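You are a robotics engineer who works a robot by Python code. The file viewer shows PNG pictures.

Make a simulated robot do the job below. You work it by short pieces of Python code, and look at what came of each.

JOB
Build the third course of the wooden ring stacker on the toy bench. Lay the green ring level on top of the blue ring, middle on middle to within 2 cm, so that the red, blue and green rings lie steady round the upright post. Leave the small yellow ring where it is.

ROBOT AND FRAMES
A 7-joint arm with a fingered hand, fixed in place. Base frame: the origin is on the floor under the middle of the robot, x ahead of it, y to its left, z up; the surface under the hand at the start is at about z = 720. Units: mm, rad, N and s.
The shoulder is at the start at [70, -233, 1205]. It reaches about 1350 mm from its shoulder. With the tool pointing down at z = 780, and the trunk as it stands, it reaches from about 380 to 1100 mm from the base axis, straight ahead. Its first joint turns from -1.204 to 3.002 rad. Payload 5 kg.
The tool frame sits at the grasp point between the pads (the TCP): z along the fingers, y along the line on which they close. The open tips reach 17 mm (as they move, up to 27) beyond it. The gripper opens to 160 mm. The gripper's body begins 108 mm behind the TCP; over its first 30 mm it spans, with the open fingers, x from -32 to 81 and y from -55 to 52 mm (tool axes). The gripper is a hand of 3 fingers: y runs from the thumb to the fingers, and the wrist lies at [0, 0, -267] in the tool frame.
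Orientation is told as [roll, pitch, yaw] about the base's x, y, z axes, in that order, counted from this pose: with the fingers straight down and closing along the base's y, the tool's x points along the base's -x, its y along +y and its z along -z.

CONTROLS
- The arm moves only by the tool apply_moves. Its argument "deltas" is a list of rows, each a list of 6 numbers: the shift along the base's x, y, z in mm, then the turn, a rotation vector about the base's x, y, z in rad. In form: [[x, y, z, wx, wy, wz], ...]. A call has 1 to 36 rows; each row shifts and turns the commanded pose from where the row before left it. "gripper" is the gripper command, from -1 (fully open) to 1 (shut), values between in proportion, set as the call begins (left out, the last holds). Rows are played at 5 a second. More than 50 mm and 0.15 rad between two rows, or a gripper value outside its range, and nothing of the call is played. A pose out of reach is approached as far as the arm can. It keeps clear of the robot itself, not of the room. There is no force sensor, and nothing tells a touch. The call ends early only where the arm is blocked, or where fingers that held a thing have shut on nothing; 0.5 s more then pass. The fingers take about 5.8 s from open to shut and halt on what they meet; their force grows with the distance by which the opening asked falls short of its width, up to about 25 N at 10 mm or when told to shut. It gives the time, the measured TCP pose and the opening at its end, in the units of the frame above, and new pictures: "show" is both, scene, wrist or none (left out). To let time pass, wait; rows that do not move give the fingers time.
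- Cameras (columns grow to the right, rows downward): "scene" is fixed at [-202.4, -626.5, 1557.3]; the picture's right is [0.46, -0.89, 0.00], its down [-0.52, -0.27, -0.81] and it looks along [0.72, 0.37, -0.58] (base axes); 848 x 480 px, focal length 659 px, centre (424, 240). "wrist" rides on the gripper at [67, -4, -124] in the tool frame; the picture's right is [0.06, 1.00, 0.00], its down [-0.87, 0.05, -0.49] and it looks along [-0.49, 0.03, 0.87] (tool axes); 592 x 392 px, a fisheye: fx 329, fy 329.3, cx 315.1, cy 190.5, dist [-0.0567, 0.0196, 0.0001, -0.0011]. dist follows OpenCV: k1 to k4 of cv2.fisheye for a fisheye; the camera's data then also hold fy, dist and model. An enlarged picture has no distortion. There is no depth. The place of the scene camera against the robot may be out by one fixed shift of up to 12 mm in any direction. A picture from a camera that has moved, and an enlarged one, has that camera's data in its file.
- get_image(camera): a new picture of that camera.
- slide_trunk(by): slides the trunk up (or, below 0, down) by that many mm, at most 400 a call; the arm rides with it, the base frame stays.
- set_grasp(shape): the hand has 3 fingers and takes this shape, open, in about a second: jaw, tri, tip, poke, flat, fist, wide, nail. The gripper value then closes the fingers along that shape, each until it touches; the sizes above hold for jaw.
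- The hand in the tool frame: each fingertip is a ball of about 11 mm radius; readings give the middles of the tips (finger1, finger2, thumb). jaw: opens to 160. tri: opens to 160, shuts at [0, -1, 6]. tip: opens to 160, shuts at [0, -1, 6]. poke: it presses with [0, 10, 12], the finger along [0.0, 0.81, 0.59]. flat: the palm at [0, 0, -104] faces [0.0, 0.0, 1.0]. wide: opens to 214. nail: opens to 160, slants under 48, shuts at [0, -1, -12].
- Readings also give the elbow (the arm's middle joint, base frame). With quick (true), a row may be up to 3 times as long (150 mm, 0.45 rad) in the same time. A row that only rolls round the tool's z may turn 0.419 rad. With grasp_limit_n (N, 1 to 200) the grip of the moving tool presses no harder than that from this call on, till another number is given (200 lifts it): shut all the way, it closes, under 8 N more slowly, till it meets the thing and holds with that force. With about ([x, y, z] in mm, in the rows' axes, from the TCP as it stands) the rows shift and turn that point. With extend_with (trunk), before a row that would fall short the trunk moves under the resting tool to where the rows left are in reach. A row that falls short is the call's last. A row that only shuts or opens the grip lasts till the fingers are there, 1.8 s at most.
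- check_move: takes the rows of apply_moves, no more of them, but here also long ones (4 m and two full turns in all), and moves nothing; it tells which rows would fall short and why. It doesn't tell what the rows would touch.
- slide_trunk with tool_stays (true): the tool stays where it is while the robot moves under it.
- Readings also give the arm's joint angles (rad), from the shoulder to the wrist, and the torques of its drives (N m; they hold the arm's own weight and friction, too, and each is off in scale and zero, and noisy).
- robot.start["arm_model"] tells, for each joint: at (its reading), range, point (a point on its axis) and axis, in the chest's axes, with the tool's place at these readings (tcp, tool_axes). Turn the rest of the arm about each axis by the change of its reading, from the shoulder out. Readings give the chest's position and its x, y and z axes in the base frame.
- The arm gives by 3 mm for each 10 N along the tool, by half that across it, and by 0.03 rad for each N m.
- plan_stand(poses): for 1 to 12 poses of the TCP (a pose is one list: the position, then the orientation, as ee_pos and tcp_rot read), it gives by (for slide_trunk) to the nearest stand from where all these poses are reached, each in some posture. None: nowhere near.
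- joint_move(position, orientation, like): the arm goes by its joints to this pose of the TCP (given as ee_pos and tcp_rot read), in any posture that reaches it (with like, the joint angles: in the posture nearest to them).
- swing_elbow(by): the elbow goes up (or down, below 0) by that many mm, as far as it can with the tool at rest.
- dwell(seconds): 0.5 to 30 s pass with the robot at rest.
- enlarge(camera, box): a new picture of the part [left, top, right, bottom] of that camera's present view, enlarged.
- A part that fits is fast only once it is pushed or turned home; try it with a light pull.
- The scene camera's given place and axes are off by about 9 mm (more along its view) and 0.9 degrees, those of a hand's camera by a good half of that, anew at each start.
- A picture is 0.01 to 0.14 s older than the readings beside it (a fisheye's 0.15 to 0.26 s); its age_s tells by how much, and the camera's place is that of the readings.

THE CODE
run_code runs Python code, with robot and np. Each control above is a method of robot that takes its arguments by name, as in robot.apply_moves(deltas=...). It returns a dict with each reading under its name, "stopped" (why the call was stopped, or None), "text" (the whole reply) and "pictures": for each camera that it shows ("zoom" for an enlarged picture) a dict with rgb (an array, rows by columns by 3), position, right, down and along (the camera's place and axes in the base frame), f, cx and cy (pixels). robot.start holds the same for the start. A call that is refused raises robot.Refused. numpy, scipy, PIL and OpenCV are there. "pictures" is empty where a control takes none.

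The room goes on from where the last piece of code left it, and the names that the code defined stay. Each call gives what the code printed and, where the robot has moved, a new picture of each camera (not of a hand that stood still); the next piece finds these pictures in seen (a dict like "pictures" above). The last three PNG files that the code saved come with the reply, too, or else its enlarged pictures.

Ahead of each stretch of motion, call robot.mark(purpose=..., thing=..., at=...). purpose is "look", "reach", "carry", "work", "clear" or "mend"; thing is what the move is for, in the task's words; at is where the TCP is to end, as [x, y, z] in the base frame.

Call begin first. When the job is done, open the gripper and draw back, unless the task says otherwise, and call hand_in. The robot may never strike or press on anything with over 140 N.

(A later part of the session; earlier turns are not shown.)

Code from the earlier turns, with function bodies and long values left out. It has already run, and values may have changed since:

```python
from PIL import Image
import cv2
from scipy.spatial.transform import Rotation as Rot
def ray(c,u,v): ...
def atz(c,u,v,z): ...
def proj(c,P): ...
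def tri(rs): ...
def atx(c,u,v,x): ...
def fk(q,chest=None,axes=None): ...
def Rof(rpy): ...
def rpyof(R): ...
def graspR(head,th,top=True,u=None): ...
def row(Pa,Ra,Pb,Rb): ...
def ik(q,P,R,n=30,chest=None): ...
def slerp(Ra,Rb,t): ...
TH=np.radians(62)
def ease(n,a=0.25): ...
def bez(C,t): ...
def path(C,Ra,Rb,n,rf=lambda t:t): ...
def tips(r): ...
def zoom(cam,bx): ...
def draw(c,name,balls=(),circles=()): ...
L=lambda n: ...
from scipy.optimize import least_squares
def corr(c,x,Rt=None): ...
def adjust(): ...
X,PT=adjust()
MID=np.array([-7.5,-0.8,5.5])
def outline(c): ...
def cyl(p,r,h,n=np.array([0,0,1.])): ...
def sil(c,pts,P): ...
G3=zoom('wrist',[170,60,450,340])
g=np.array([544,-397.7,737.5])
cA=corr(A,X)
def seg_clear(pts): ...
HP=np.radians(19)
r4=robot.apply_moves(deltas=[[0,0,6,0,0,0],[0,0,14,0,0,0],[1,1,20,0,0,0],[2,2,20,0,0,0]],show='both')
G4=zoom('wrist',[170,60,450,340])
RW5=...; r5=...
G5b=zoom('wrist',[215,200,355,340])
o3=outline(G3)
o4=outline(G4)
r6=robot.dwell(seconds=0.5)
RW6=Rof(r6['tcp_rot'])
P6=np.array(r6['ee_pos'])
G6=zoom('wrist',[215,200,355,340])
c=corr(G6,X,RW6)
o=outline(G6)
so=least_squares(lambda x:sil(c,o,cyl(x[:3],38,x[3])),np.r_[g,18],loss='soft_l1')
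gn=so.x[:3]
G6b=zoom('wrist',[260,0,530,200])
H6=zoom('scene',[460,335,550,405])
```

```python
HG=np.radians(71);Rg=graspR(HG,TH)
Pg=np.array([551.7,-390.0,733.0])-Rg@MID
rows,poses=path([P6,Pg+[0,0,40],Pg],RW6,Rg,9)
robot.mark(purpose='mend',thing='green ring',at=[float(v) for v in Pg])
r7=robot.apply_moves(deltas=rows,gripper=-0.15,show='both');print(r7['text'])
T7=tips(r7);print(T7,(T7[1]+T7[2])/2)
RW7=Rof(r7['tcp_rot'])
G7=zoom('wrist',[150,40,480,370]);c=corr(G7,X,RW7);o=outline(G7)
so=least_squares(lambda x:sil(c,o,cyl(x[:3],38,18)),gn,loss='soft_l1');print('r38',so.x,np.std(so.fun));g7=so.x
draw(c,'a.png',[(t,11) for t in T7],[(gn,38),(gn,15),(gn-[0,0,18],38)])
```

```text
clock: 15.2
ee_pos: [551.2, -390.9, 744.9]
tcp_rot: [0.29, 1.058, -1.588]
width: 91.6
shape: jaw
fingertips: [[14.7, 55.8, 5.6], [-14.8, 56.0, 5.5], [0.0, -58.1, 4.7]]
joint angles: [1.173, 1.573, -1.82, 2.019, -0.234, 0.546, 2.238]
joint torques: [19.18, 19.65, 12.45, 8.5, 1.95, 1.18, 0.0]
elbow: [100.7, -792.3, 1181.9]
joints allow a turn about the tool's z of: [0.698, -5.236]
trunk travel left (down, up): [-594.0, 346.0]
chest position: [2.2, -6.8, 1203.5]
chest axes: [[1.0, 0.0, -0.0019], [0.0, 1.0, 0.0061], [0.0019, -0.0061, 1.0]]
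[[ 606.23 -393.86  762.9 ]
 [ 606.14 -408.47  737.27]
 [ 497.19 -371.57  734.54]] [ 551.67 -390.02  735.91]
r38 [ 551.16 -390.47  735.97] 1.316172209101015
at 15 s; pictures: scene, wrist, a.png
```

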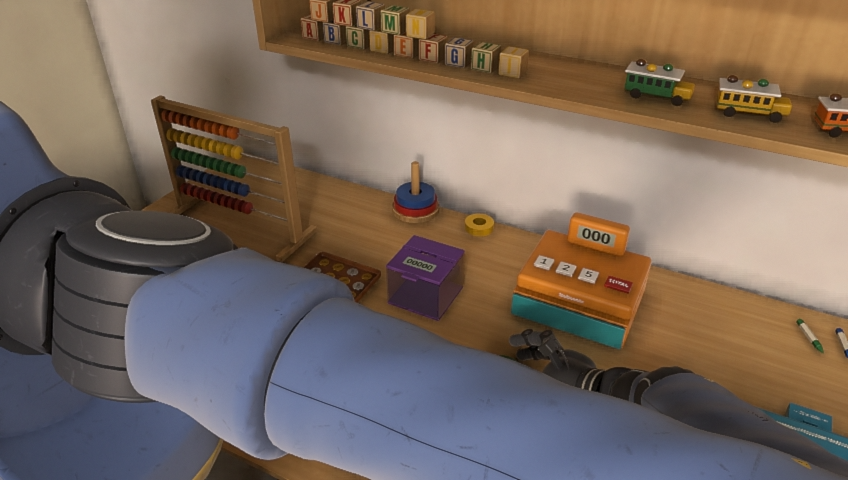

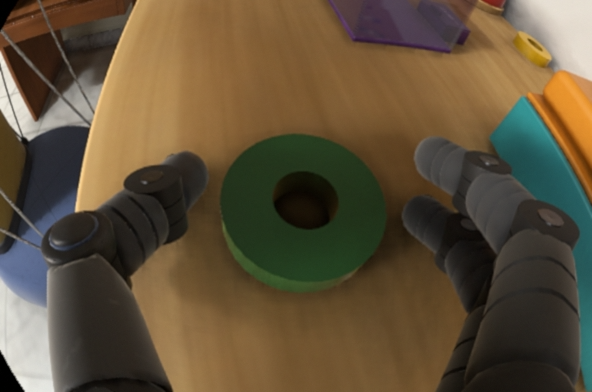

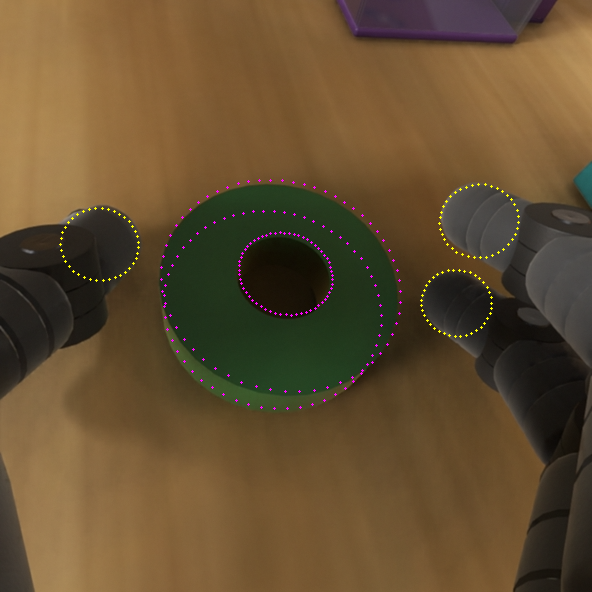

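```python
r8=robot.apply_moves(deltas=[[-0.2,0,-3,0,0,0],[-0.2,0,-2,0,0,0]]+[[0]*6]*6,gripper=0.32,grasp_limit_n=25,show='both');print(r8['text'])
T8=tips(r8);print(T8,(T8[1]+T8[2])/2,np.linalg.norm(T8[1]-T8[2]))
RW8=Rof(r8['tcp_rot']);P8=np.array(r8['ee_pos'])
G8=zoom('wrist',[170,60,450,340]);c=corr(G8,X,RW8);o=outline(G8)
so=least_squares(lambda x:sil(c,o,cyl(x[:3],38,18)),gn,loss='cauchy');print('r38',so.x,np.std(so.fun));g8=so.x
draw(c,'a.png',[(t,11) for t in T8],[(g8,38),(g8,15),(g8-[0,0,18],38)])
```

```text
clock: 17.2
ee_pos: [549.1, -389.6, 741.2]
tcp_rot: [0.283, 1.063, -1.593]
width: 60.7
shape: jaw
fingertips: [[14.6, 25.8, 3.8], [-15.1, 46.6, 5.3], [-0.2, -45.6, 4.3]]
joint angles: [1.166, 1.569, -1.822, 2.014, -0.229, 0.552, 2.238]
joint torques: [14.2, 19.14, 9.2, 3.64, 0.51, -1.65, -0.26]
elbow: [101.3, -793.7, 1178.9]
joints allow a turn about the tool's z of: [0.698, -5.236]
trunk travel left (down, up): [-594.0, 346.0]
chest position: [1.9, -6.7, 1205.0]
chest axes: [[1.0, 0.0, -0.0011], [0.0, 1.0, 0.0056], [0.0011, -0.0056, 1.0]]
[[ 575.02 -386.18  755.69]
 [ 595.   -404.89  731.86]
 [ 506.85 -374.02  732.83]] [ 550.92 -389.45  732.34] 93.40155244962476
r38 [ 551.57 -389.95  738.8 ] 11.157560898032516
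at 17 s; pictures: scene, wrist, a.png
```

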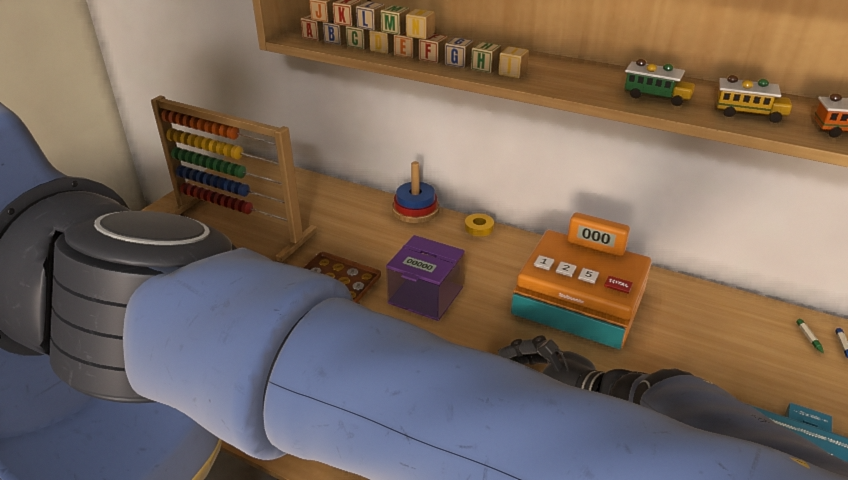

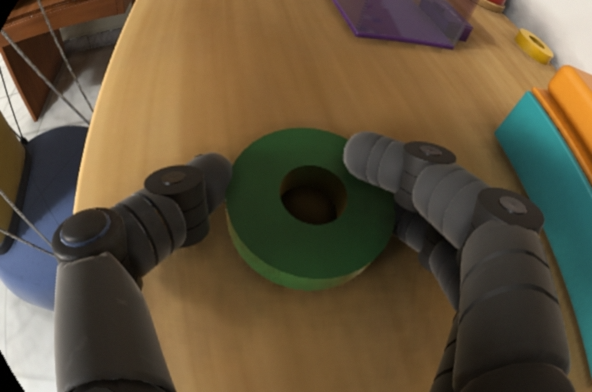

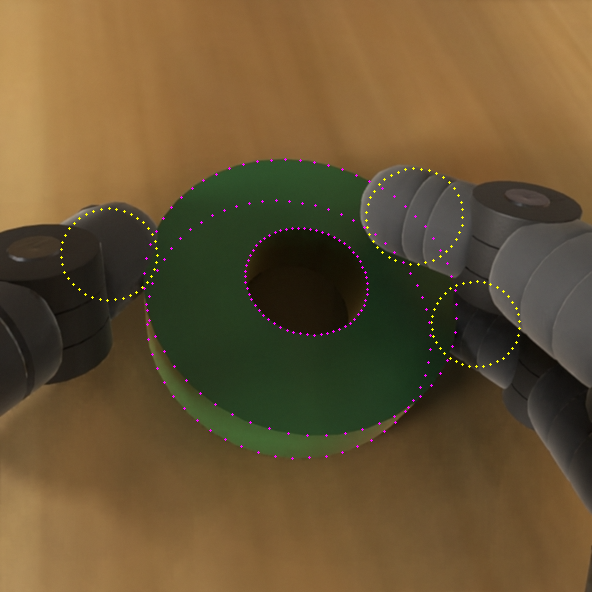

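```python
RT=RW8.T@(g8-P8);NT=RW8.T@np.array([0,0,1.]);print(RT)
Rp=Rot.from_rotvec([0,0,HP-HG]).as_matrix()@RW8
Pend=np.array([947,-15,791.])-Rp@RT
Pa=np.array([865,-62,882.])-Rp@RT
Pm=P8+[35,60,118];Rm=slerp(RW8,Rp,0.18)
rows,poses=path([P8,P8+[0,0,85],Pm],RW8,Rm,9,rf=lambda t:t*t)
robot.mark(purpose='carry',thing='green ring',at=[float(v) for v in Pend])
r9=robot.apply_moves(deltas=rows,show='both');print(r9['text'])
RW9=Rof(r9['tcp_rot']);P9=np.array(r9['ee_pos'])
def ringfit(Rt,P):
    G=zoom('wrist',[170,60,450,340]);c=corr(G,X,Rt);o=outline(G)
    f=lambda x,o:sil(c,o,cyl(x[:3],38,18,np.r_[x[3:5],1]))
    x0=np.r_[P+Rt@RT,0,0];o=o[np.abs(f(x0,o))<15]
    so=least_squares(f,x0,loss='cauchy',args=(o,));print('ring',so.x[:3],'tilt deg',np.degrees(so.x[3:]),'in tool',Rt.T@(so.x[:3]-P),np.median(np.abs(so.fun)))
    return c,so.x
c,x9=ringfit(RW9,P9)
draw(c,'a.png',[],[(x9[:3],38),(x9[:3],15),(x9[:3]-[0,0,18],38)])
```

```text
[-2.24  2.12  1.57]
clock: 19.5
ee_pos: [586.6, -329.5, 855.5]
tcp_rot: [0.286, 1.057, -1.747]
width: 59.9
shape: jaw
fingertips: [[14.6, 25.8, 3.8], [-15.6, 45.5, 7.1], [0.2, -45.5, 5.1]]
joint angles: [1.232, 1.614, -1.674, 2.225, -0.265, 0.298, 2.499]
joint torques: [17.37, 16.15, 14.63, 8.47, 2.85, 1.38, 0.02]
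elbow: [82.2, -796.7, 1196.2]
joints allow a turn about the tool's z of: [0.349, -5.411]
trunk travel left (down, up): [-594.0, 346.0]
chest position: [2.5, -7.8, 1204.2]
chest axes: [[1.0, -0.0001, -0.002], [0.0001, 1.0, 0.006], [0.002, -0.006, 1.0]]
ring [ 588.72 -331.91  852.52] tilt deg [-0.14 -1.57] in tool [-3.58  2.48  0.44] 0.4469547517885939
at 19 s; pictures: scene, wrist, a.png
```

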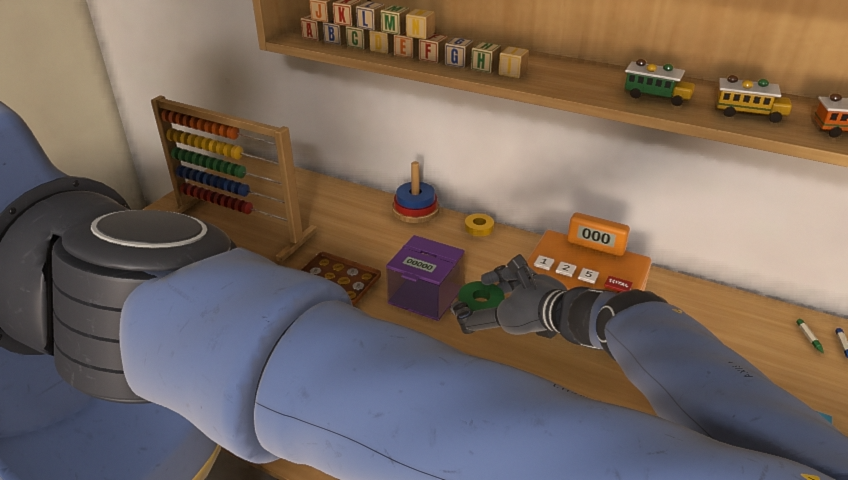

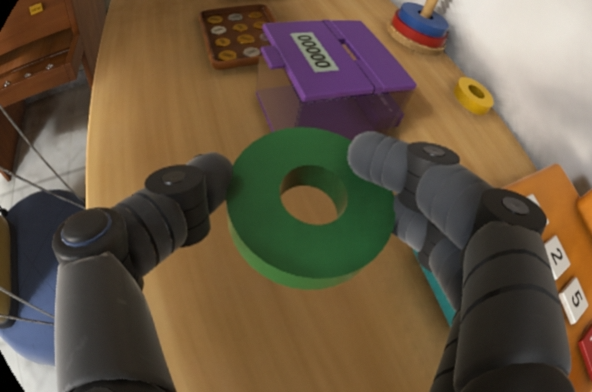

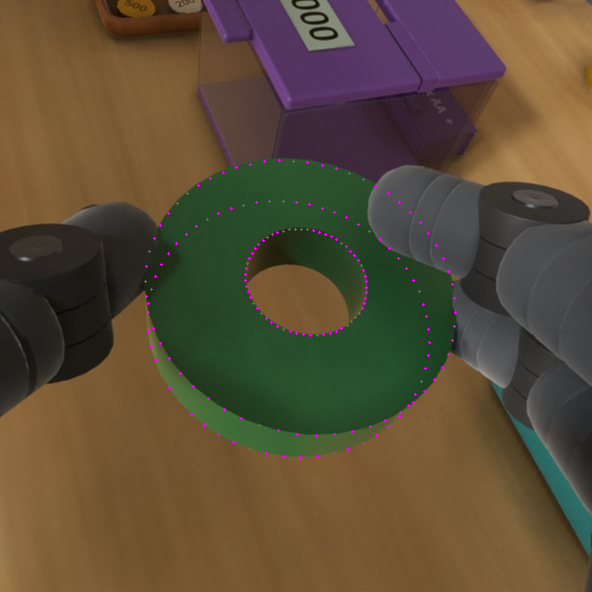

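```python
rows,poses=path([P9,P9+[30,45,35],Pa+[-150,-95,3],Pa],RW9,Rp,15)
print(np.linalg.norm(np.array(rows)[:,:3],axis=1).max())
c=robot.check_move(deltas=rows);print(c['text'])
if 'every row' in c['text']:
    r10=robot.apply_moves(deltas=rows+[[0]*6],show='both');print(r10['text'])
    RW10=Rof(r10['tcp_rot']);P10=np.array(r10['ee_pos'])
    print(fk(r10['joint angles'],r10['chest position'],r10['chest axes'])[2][3:])
    if not r10['stopped']:
        c,x10=ringfit(RW10,P10)
        G10=zoom('wrist',[200,20,400,220])
        draw(corr(G10,X,RW10),'a.png',[],[([947,-15,846.4],9),([947,-15,772.3],44)])
        H10=zoom('scene',[360,130,480,235]);draw(corr(H10,X),'b.png',[],[(x10[:3],38),(x10[:3],15)])
```

```text
31.946117259671688
every row is in reach
fingertips at the last pose, as now bent (base frame): [[882.0, -79.0, 899.0], [880.0, -105.0, 874.0], [850.0, -18.0, 876.0]]
clock: 23.4
ee_pos: [864.2, -59.9, 885.5]
tcp_rot: [0.288, 1.063, -2.5]
width: 60.2
shape: jaw
fingertips: [[14.6, 25.8, 3.8], [-15.6, 45.5, 7.1], [0.2, -45.5, 5.1]]
joint angles: [0.906, 0.744, -1.063, 2.087, -0.545, -1.016, 2.995]
joint torques: [52.01, 10.1, 15.86, 12.63, 2.4, 0.3, 0.08]
elbow: [424.3, -588.5, 947.6]
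joints allow a turn about the tool's z of: [1.222, -6.283]
trunk travel left (down, up): [-594.0, 346.0]
chest position: [5.2, -5.1, 1204.0]
chest axes: [[1.0, 0.0002, -0.0041], [-0.0002, 1.0, 0.0039], [0.0041, -0.0039, 1.0]]
[[ 423.91 -593.25  948.39]
 [ 618.29 -224.86 1036.87]
 [ 635.19 -135.32 1012.99]
 [ 681.64 -120.45  987.58]]
ring [864.35 -63.74 881.62] tilt deg [-1.82  0.04] in tool [-4.45  3.04  0.88] 0.5154818502890919
at 23 s; pictures: scene, wrist, a.png, b.png
```

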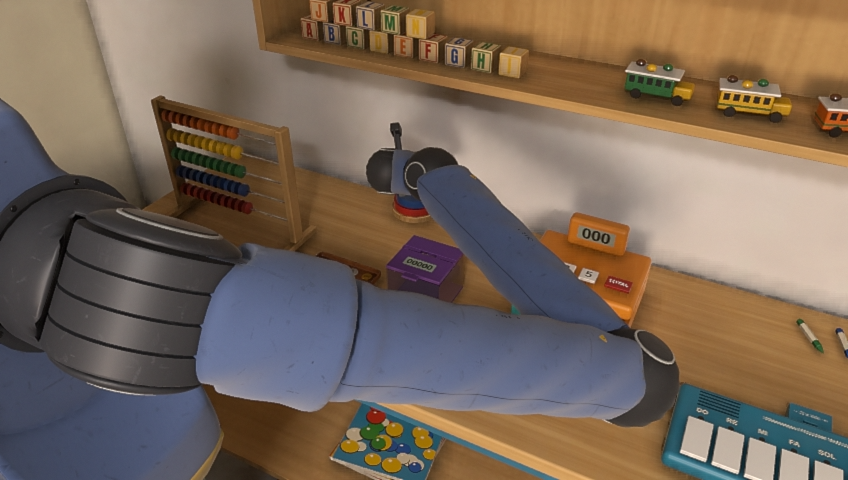

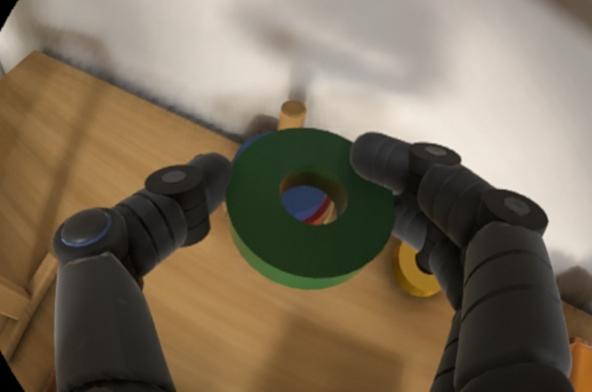

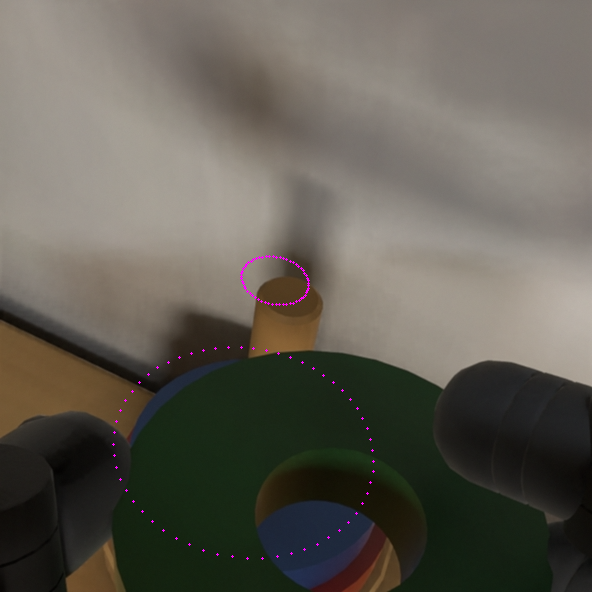

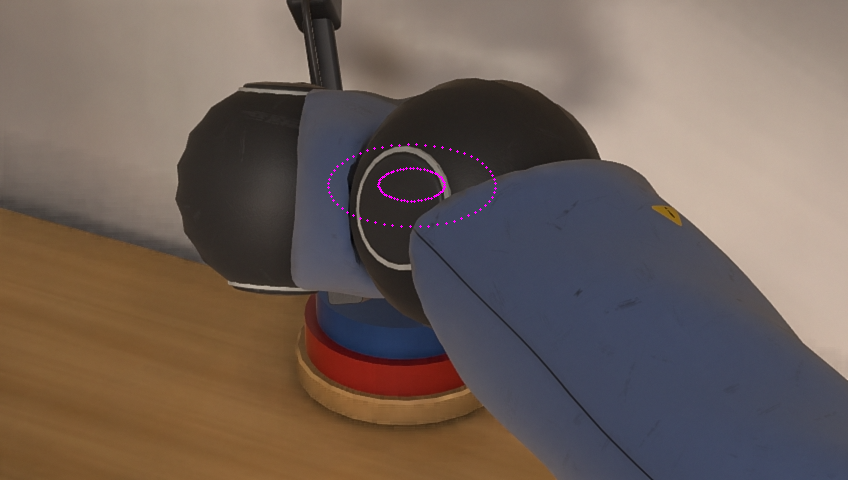

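```python
Q1=zoom('wrist',[258,80,328,150]);Q2=zoom('wrist',[215,115,355,255]);Q3=zoom('wrist',[375,225,465,315])
gam=lambda im:(255*(im/255.)**0.6).astype(np.uint8)
Image.fromarray(gam(Q1['rgb'])).save('a.png');Image.fromarray(gam(Q2['rgb'])).save('b.png');Image.fromarray(gam(Q3['rgb'])).save('c.png')
print(Q1['f'],Q2['f'],Q1['age_s'])
```

```text
2208.4 1317.1 0.217
at 23 s; pictures: a.png, b.png, c.png
```

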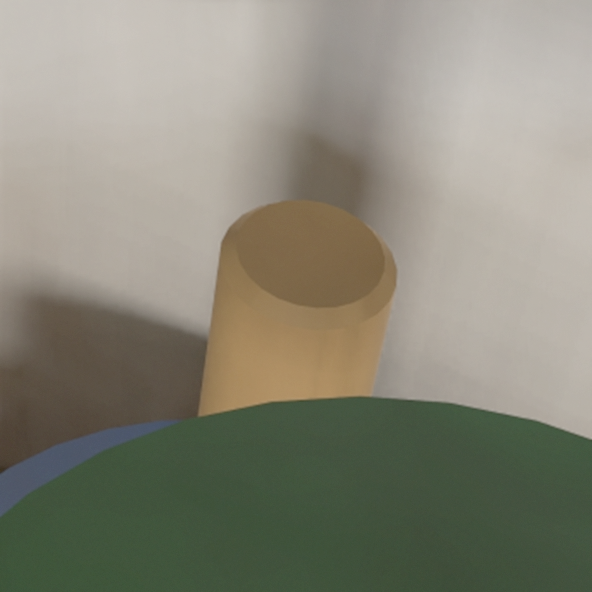

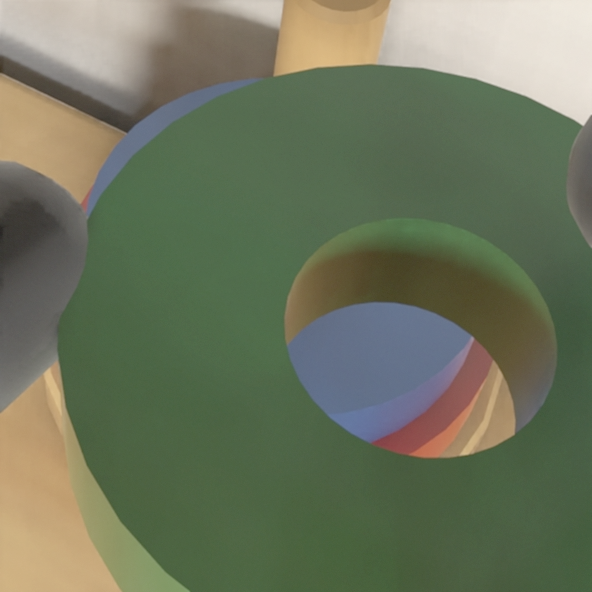

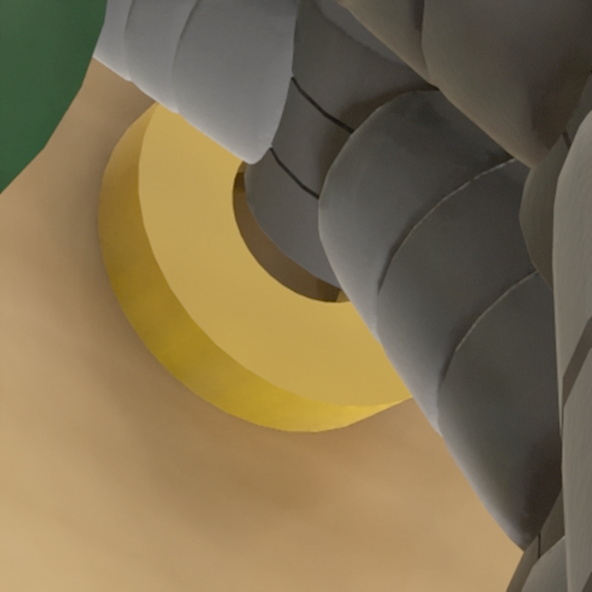

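```python
c1=corr(Q1,X,RW10);c2=corr(Q2,X,RW10);c3=corr(Q3,X,RW10)
rs=[ray(c1,311,253),ray(corr(G6b,X,RW6),464,61),ray(cA,397.5,72.5)]
print('tri',tri(rs),tri(rs[:2]))
o=np.array([[221,247],[210,330],[199,412],[397,275],[386,335],[374,393]],float)
for z in (840,842,844,846,848):
    p=atz(c1,311,253,z)
    so=least_squares(lambda x:sil(c1,o,cyl(p-[0,0,1.5],x[0],60)),[9.]);print(z,p,'r',so.x,so.fun)
def circ(c,px,z):
    w=np.array([atz(c,*p,z)[:2] for p in px]);so=least_squares(lambda x:np.linalg.norm(w-x[:2],axis=1)-x[2],np.r_[w.mean(0),40]);return so.x,np.std(so.fun)
for z in (768,770,772,774):print('blue',z,circ(c2,[(88,205),(100,171),(128,132),(180,96),(250,78),(335,415),(390,403),(440,374),(472,339)],z))
print('yellow',circ(c3,[(156,105),(139,180),(160,270),(250,366),(350,406),(405,401)],738),PT['yel'])
print('hole',circ(c2,[(285,320),(410,218),(557,350),(440,458),(335,418),(320,248),(515,267)],x10[2]))
```

```text
tri (array([944.36, -18.94, 846.62]), [np.float64(2.1189746929701387), np.float64(1.2525292682658726), np.float64(3.1000552397152776)]) (array([943.81, -20.8 , 845.98]), [np.float64(0.4372696791481241), np.float64(0.4372696791482527)])
840 [950.42 -18.98 840.  ] r [9.29] [-0.9  -2.17 -3.27  0.2   2.09  4.05]
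842 [948.38 -19.64 842.  ] r [9.17] [-0.9  -2.18 -3.28  0.23  2.09  4.05]
844 [946.35 -20.31 844.  ] r [9.06] [-0.91 -2.18 -3.28  0.26  2.08  4.04]
846 [944.31 -20.97 846.  ] r [8.95] [-0.91 -2.19 -3.29  0.29  2.07  4.03]
848 [942.28 -21.63 848.  ] r [8.83] [-0.91 -2.2  -3.3   0.32  2.07  4.03]
blue 768 (array([947.99, -21.08,  44.73]), np.float64(0.1112921816049119))
blue 770 (array([946.61, -21.52,  44.35]), np.float64(0.11033850071794275))
blue 772 (array([945.22, -21.96,  43.97]), np.float64(0.1093848198309582))
blue 774 (array([943.83, -22.4 ,  43.58]), np.float64(0.10843113894396814))
yellow (array([ 947.49, -182.95,   32.7 ]), np.float64(0.2765876873154048)) [ 948.61 -175.92  738.86]
hole (array([864.78, -63.63,  15.02]), np.float64(0.19601845751502828))
at 23 s; pictures: none, as the robot has not moved
```

```python
d=np.array([945.5,-21.3,873.5])-np.array([864.6,-63.7,881.6])
rows,poses=path([P10,P10+d*[0.7,0.7,0],P10+d],RW10,RW10,7)
c=robot.check_move(deltas=rows+[[0,0,-85,0,0,0]]);print(c['text'])
if 'every row' in c['text']:
    r11=robot.apply_moves(deltas=rows+[[0]*6],show='both');print(r11['text'])
    RW11=Rof(r11['tcp_rot']);P11=np.array(r11['ee_pos'])
    print(fk(r11['joint angles'],r11['chest position'],r11['chest axes'])[2][3:])
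    c,x11=ringfit(RW11,P11)
    Q4=zoom('wrist',[255,145,375,265]);c4=corr(Q4,X,RW11);c4['rgb']=gam(c4['rgb'])
    draw(c4,'a.png',[],[([945.2,-20.7,845.3],7.5),(x11[:3],15),(x11[:3]-[0,0,18],15)])
    Q5=zoom('wrist',[190,220,370,392]);c5=corr(Q5,X,RW11);c5['rgb']=gam(c5['rgb'])
    draw(c5,'b.png',[],[([945.2,-21.9,772],44),([945.2,-21.9,772],15)])
```

```text
every row is in reach
fingertips at the last pose, as now bent (base frame): [[963.0, -37.0, 806.0], [961.0, -63.0, 781.0], [931.0, 25.0, 783.0]]
clock: 25.4
ee_pos: [942.0, -18.8, 876.9]
tcp_rot: [0.288, 1.063, -2.5]
width: 60.2
shape: jaw
fingertips: [[14.6, 25.8, 3.8], [-15.6, 45.5, 7.1], [0.2, -45.5, 5.1]]
joint angles: [0.738, 0.504, -0.784, 1.89, -0.517, -1.019, 2.649]
joint torques: [54.88, 7.86, 13.75, 16.63, 2.48, 0.86, -0.03]
elbow: [428.0, -482.5, 849.5]
joints allow a turn about the tool's z of: [1.396, -6.283]
trunk travel left (down, up): [-594.0, 346.0]
chest position: [4.9, -2.9, 1203.3]
chest axes: [[1.0, 0.0, -0.0043], [0.0, 1.0, 0.0033], [0.0043, -0.0033, 1.0]]
[[ 428.7  -482.79  847.18]
 [ 683.61 -179.99 1004.21]
 [ 713.38  -90.62 1004.68]
 [ 759.8   -75.62  979.27]]
ring [943.19 -21.89 875.04] tilt deg [-0.86 -0.91] in tool [-2.06  3.02  1.02] 0.3966621472710745
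at 25 s; pictures: scene, wrist, a.png, b.png
```

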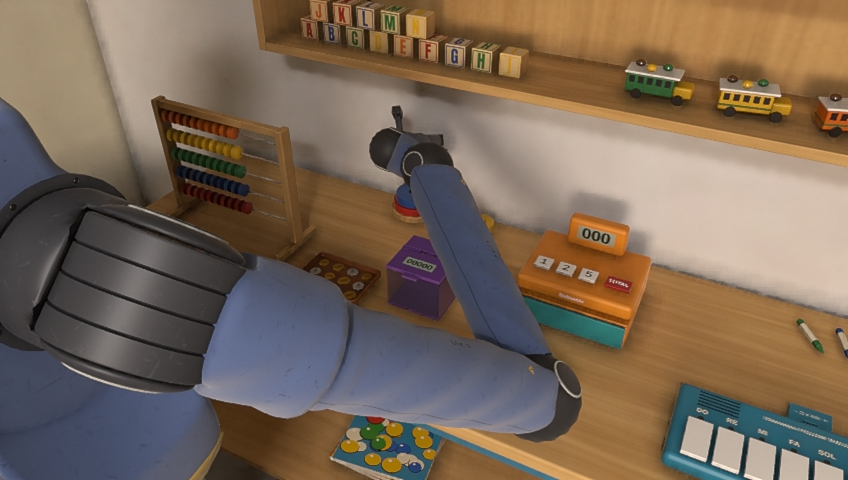

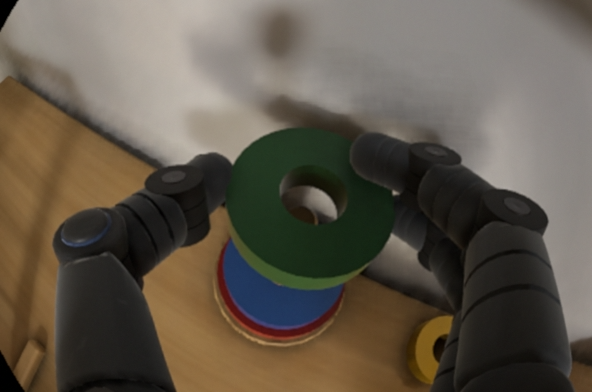

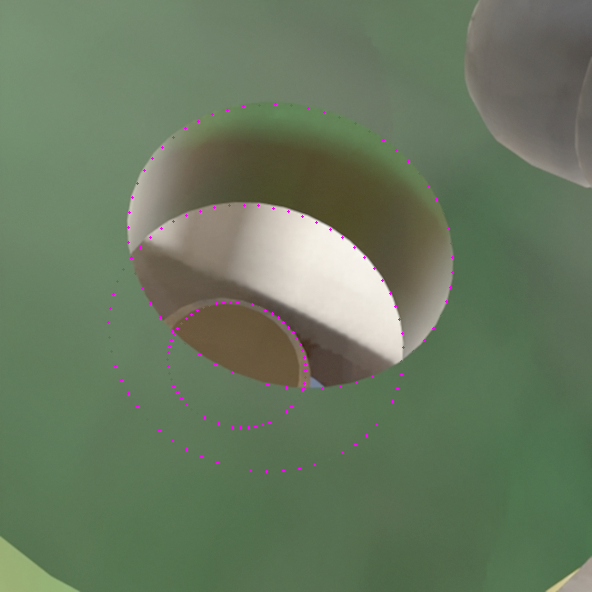

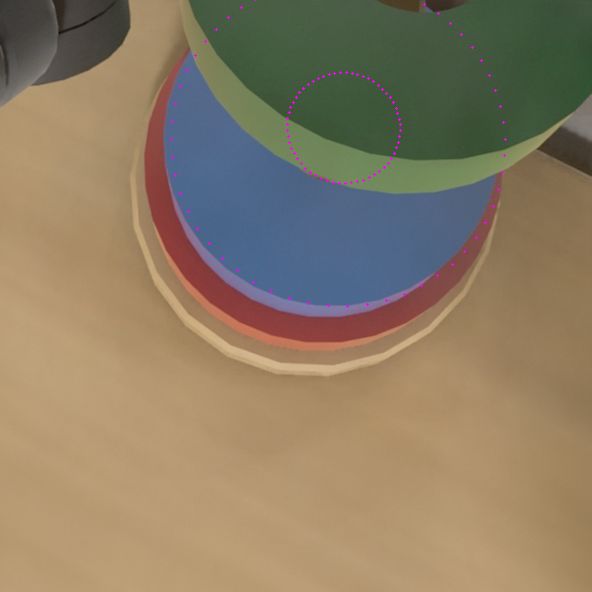

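```python
q=r11['joint angles'];p0,R0_,_=fk(q,r11['chest position'])
for dz in np.linspace(0,-85,6)[1:]:
    q,e=ik(q,p0+[0,0,dz],R0_,chest=r11['chest position'])
pts=fk(q,r11['chest position'])[2];print(q,pts[3:6])
if pts[3][2]>805:
    rows=[[1.0,0.8,-3,0,0,0],[0.8,0.6,-6,0,0,0],[0,0,-8,0,0,0],[0,0,-9,0,0,0],[0,0,-9,0,0,0],[0,0,-7,0,0,0]]
    r12=robot.apply_moves(deltas=rows,show='both');print(r12['text'])
    RW12=Rof(r12['tcp_rot']);P12=np.array(r12['ee_pos'])
    print(fk(r12['joint angles'],r12['chest position'],r12['chest axes'])[2][3:])
    c,x12=ringfit(RW12,P12);c['rgb']=gam(c['rgb'])
    draw(c,'a.png',[],[([945,-20.2,845.3],7.5),(x12[:3],15),([944.5,-20.5,772],44)])
```

```text
[ 0.69  0.54 -0.92  1.83 -0.24 -0.93  2.49] [[ 404.56 -498.34  835.74]
 [ 670.78 -175.39  914.22]
 [ 713.29  -91.51  919.75]]
clock: 27.1
ee_pos: [945.5, -16.4, 833.4]
tcp_rot: [0.287, 1.065, -2.501]
width: 60.3
shape: jaw
fingertips: [[14.6, 25.8, 3.8], [-15.6, 45.5, 7.1], [0.2, -45.5, 5.1]]
joint angles: [0.716, 0.52, -0.855, 1.855, -0.36, -0.977, 2.557]
joint torques: [53.42, 8.07, 13.59, 17.13, 2.21, 1.02, -0.01]
elbow: [416.8, -490.0, 844.7]
joints allow a turn about the tool's z of: [1.396, -6.283]
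trunk travel left (down, up): [-594.0, 346.0]
chest position: [4.9, -2.8, 1203.2]
chest axes: [[1.0, 0.0, -0.0043], [0.0, 1.0, 0.0032], [0.0043, -0.0032, 1.0]]
[[ 417.27 -489.16  840.36]
 [ 679.71 -174.9   957.37]
 [ 716.51  -88.3   961.76]
 [ 762.97  -73.35  936.38]]
ring [946.43 -18.61 831.97] tilt deg [-1.33 -1.2 ] in tool [-1.53  2.18  0.84] 0.5331295702664391
at 27 s; pictures: scene, wrist, a.png
```

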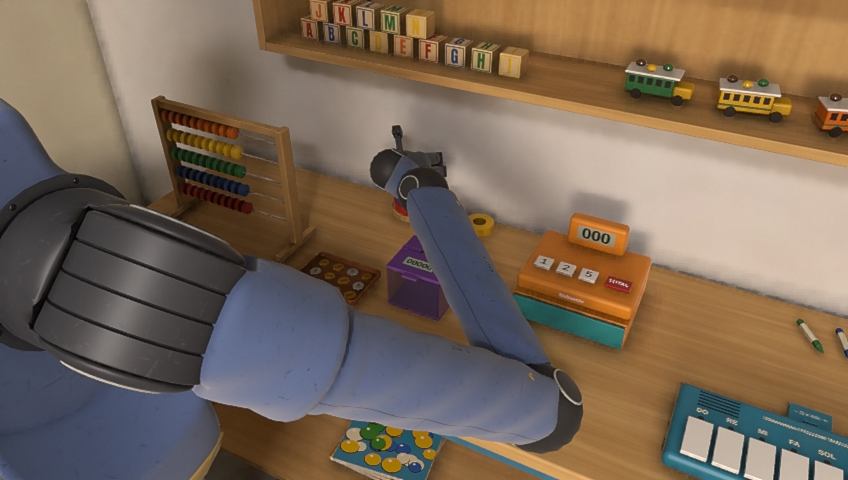

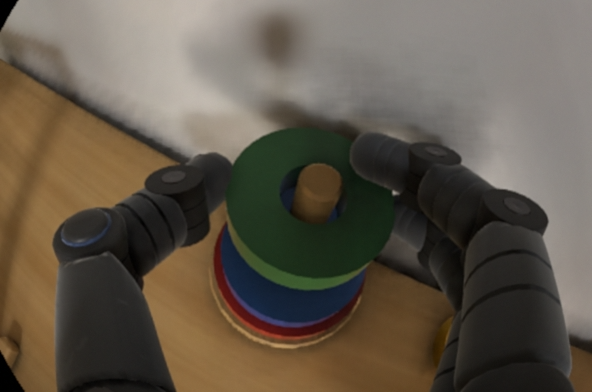

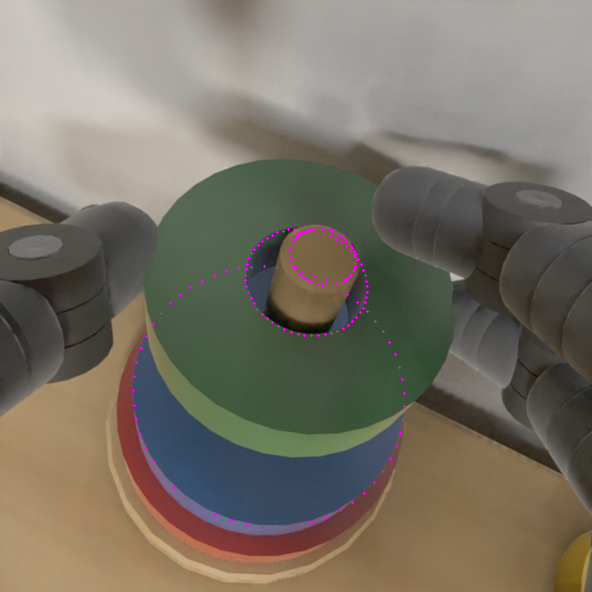

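```python
rows=[[-0.5,-0.4,-8,0,0,0],[-0.5,-0.4,-11,0,0,0],[0,0,-10,0,0,0],[0,0,-7,0,0,0],[0,0,-4,0,0,0],[0,0,-2,0,0,0]]
r13=robot.apply_moves(deltas=rows,show='both');print(r13['text'])
RW13=Rof(r13['tcp_rot']);P13=np.array(r13['ee_pos'])
print(fk(r13['joint angles'],r13['chest position'],r13['chest axes'])[2][3:])
c,x13=ringfit(RW13,P13);c['rgb']=gam(c['rgb'])
draw(c,'a.png',[],[([945,-20.2,845.3],7.5),(x13[:3],15),(x13[:3]-[0,0,18],44)])
```

```text
clock: 28.6
ee_pos: [944.7, -18.7, 793.3]
tcp_rot: [0.287, 1.065, -2.501]
width: 60.3
shape: jaw
fingertips: [[14.6, 25.8, 3.8], [-15.2, 45.3, 7.0], [0.2, -45.5, 5.1]]
joint angles: [0.691, 0.532, -0.913, 1.822, -0.237, -0.932, 2.485]
joint torques: [52.13, 7.79, 12.85, 17.66, 2.28, 1.06, -0.07]
elbow: [407.1, -495.3, 835.7]
joints allow a turn about the tool's z of: [1.571, -6.283]
trunk travel left (down, up): [-594.0, 346.0]
chest position: [5.3, -4.4, 1204.4]
chest axes: [[1.0, 0.0, -0.0043], [0.0, 1.0, 0.0033], [0.0043, -0.0033, 1.0]]
[[ 405.69 -495.5   833.67]
 [ 673.31 -174.26  914.31]
 [ 716.12  -90.56  920.4 ]
 [ 762.53  -75.61  894.94]]
ring [945.66 -20.49 790.31] tilt deg [-1.89 -0.29] in tool [-2.76  1.59  1.71] 0.4842303667205101
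at 29 s; pictures: scene, wrist, a.png
```

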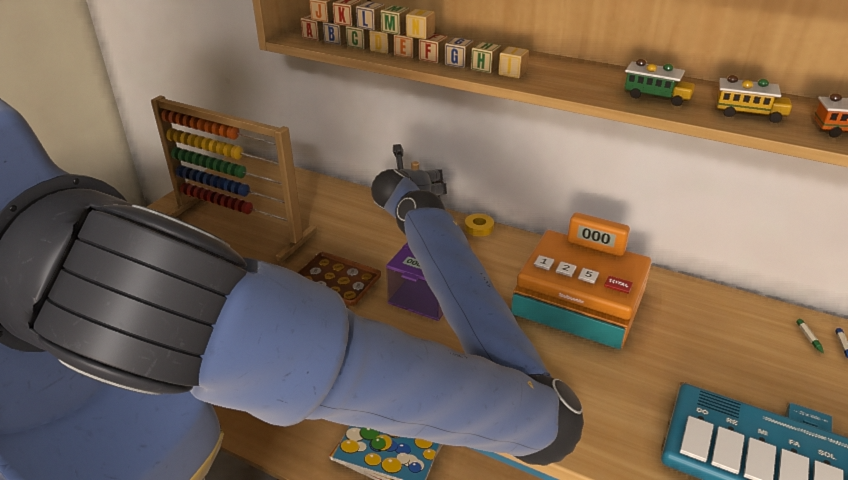

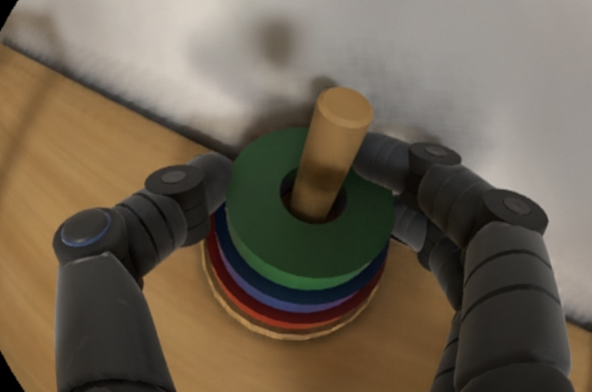

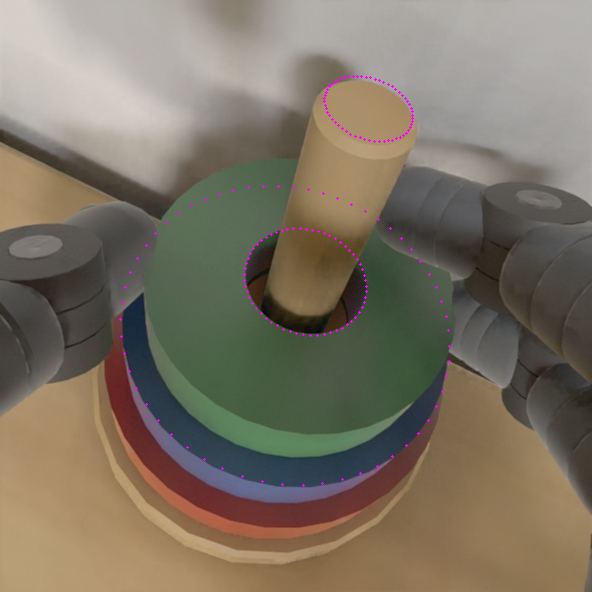

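```python
hd=np.array([np.cos(HP),np.sin(HP),0])
Pb=P13+[-175,-105,95];Rb=Rot.from_rotvec([0,0,np.radians(14)]).as_matrix()@RW13
rows,poses=path([P13,P13-90*hd+[0,0,50],Pb],RW13,Rb,10,rf=lambda t:t*t)
q=r13['joint angles']
for P,R in poses:
    q,e=ik(q,P,R,chest=r13['chest position']);p,_,pts=fk(q,r13['chest position']);print(pts[3].round(),pts[4].round(),min(seg_clear(np.vstack([pts[3:6],p]))),round(q[6],2))
c=robot.check_move(deltas=rows);print(c['text'])
robot.mark(purpose='clear',thing='green ring',at=[float(v) for v in Pb])
r14=robot.apply_moves(deltas=[[0]*6],gripper=-0.12);print(r14['text'])
if 'every row' in c['text'] and r14['width']>84:
    r15=robot.apply_moves(deltas=rows,show='both');print(r15['text'])
    RW15=Rof(r15['tcp_rot'])
    u,v=proj(corr(r15['pictures']['wrist'],X,RW15),[945,-20,785])[0]
    E1=zoom('wrist',[int(u-85),int(max(0,v-85)),int(u+85),int(max(0,v-85)+170)]);E2=zoom('scene',[370,150,470,235])
    c=corr(E1,X,RW15);c['rgb']=gam(c['rgb']);draw(c,'a.png');draw(E2,'b.png')
```

```text
[ 406. -495.  834.] [ 677. -175.  912.] 197.0 2.49
[ 403. -499.  835.] [ 671. -178.  916.] 195.0 2.49
[ 394. -511.  835.] [ 656. -188.  927.] 193.0 2.52
[ 382. -527.  837.] [ 638. -202.  941.] 192.0 2.56
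[ 370. -544.  841.] [ 621. -219.  956.] 191.0 2.61
[ 358. -562.  847.] [ 605. -239.  972.] 191.0 2.66
[ 346. -583.  857.] [ 590. -260.  989.] 190.0 2.72
[ 333. -607.  871.] [ 575. -283. 1005.] 190.0 2.77
[ 318. -631.  889.] [ 560. -307. 1021.] 190.0 2.81
[ 304. -652.  905.] [ 548. -328. 1033.] 190.0 2.83
[ 298. -660.  912.] [ 544. -336. 1037.] 190.0 2.83
every row is in reach
fingertips at the last pose, as now bent (base frame): [[792.0, -136.0, 902.0], [796.0, -161.0, 877.0], [747.0, -84.0, 879.0]]
clock: 29.8
ee_pos: [944.5, -18.9, 793.0]
tcp_rot: [0.29, 1.063, -2.501]
width: 90.1
shape: jaw
fingertips: [[14.8, 53.8, 6.3], [-15.4, 56.6, 7.1], [0.4, -56.6, 4.8]]
joint angles: [0.691, 0.532, -0.913, 1.822, -0.237, -0.932, 2.485]
joint torques: [52.66, 7.03, 12.94, 17.21, 2.22, 1.13, -0.04]
elbow: [407.1, -495.3, 835.7]
joints allow a turn about the tool's z of: [1.571, -6.283]
trunk travel left (down, up): [-594.0, 346.0]
chest position: [5.3, -4.5, 1204.3]
chest axes: [[1.0, 0.0, -0.0042], [0.0, 1.0, 0.0033], [0.0042, -0.0033, 1.0]]
clock: 32.2
ee_pos: [769.5, -123.2, 887.4]
tcp_rot: [0.291, 1.064, -2.25]
width: 90.3
shape: jaw
fingertips: [[15.4, 55.6, 6.1], [-15.4, 56.6, 7.1], [0.4, -56.6, 4.8]]
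joint angles: [0.599, 0.902, -0.702, 2.251, -0.674, -0.71, 2.845]
joint torques: [39.21, 22.5, 13.25, 12.02, 2.74, 0.61, 0.01]
elbow: [300.8, -660.1, 918.7]
joints allow a turn about the tool's z of: [0.175, -5.934]
trunk travel left (down, up): [-594.0, 346.0]
chest position: [3.2, -5.5, 1203.7]
chest axes: [[1.0, 0.0001, -0.0032], [-0.0001, 1.0, 0.0045], [0.0032, -0.0045, 1.0]]
at 32 s; pictures: scene, wrist, a.png, b.png
```

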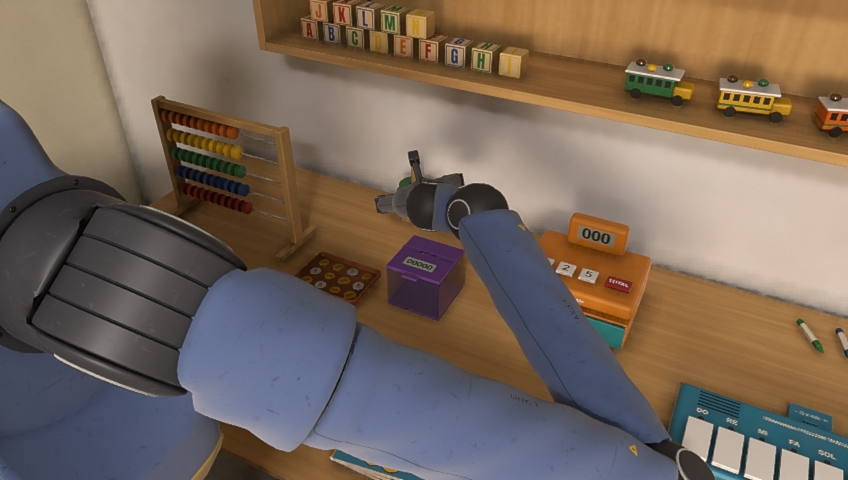

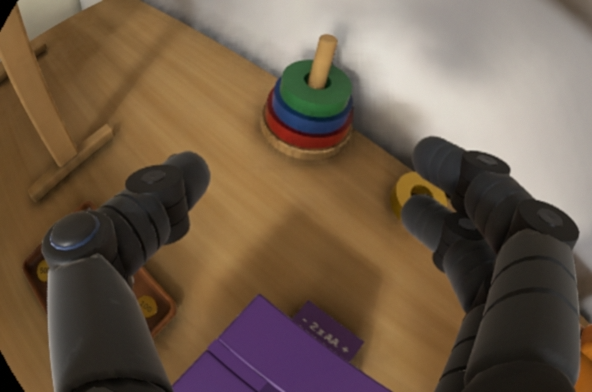

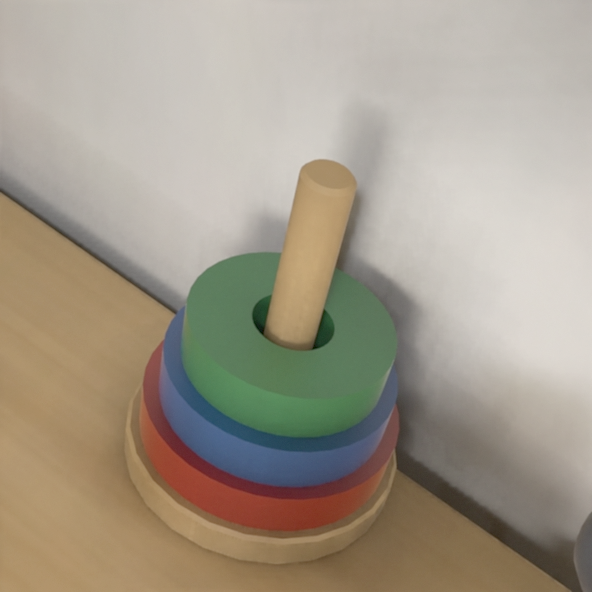

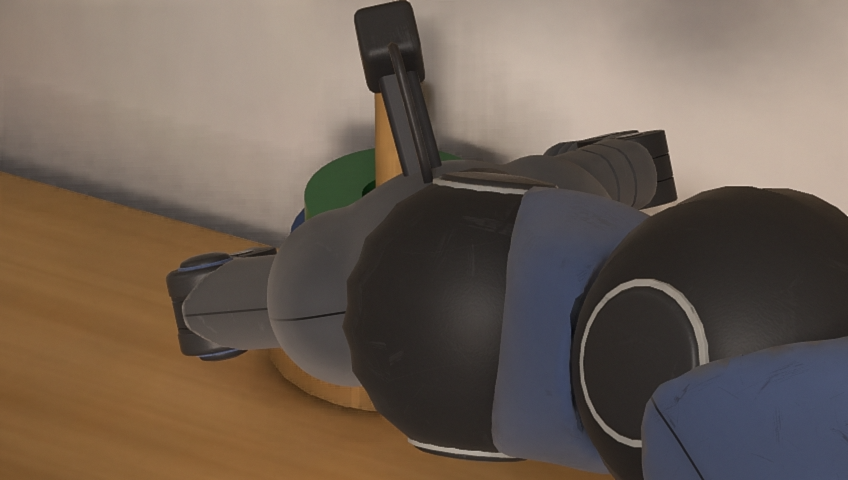

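```python
c=corr(E1,X,RW15)
print('green',circ(c,[(186,305),(215,264),(270,252),(350,279),(397,345),(370,390),(310,399),(230,372)],790))
print('blue',circ(c,[(163,345),(175,315),(185,398),(240,440),(305,453),(365,436),(398,385)],772))
print('yellow',atz(corr(r15['pictures']['wrist'],X,RW15),422,196,738),'was',PT['yel'])
```

```text
green (array([944.35, -18.  ,  38.12]), np.float64(0.6020952845971533))
blue (array([943.57, -18.18,  44.08]), np.float64(0.5041092979776663))
yellow [ 946.3  -177.86  738.  ] was [ 948.61 -175.92  738.86]
at 32 s; pictures: none, as the robot has not moved
```

Request:
hand_in()

```text
Handed in.
```

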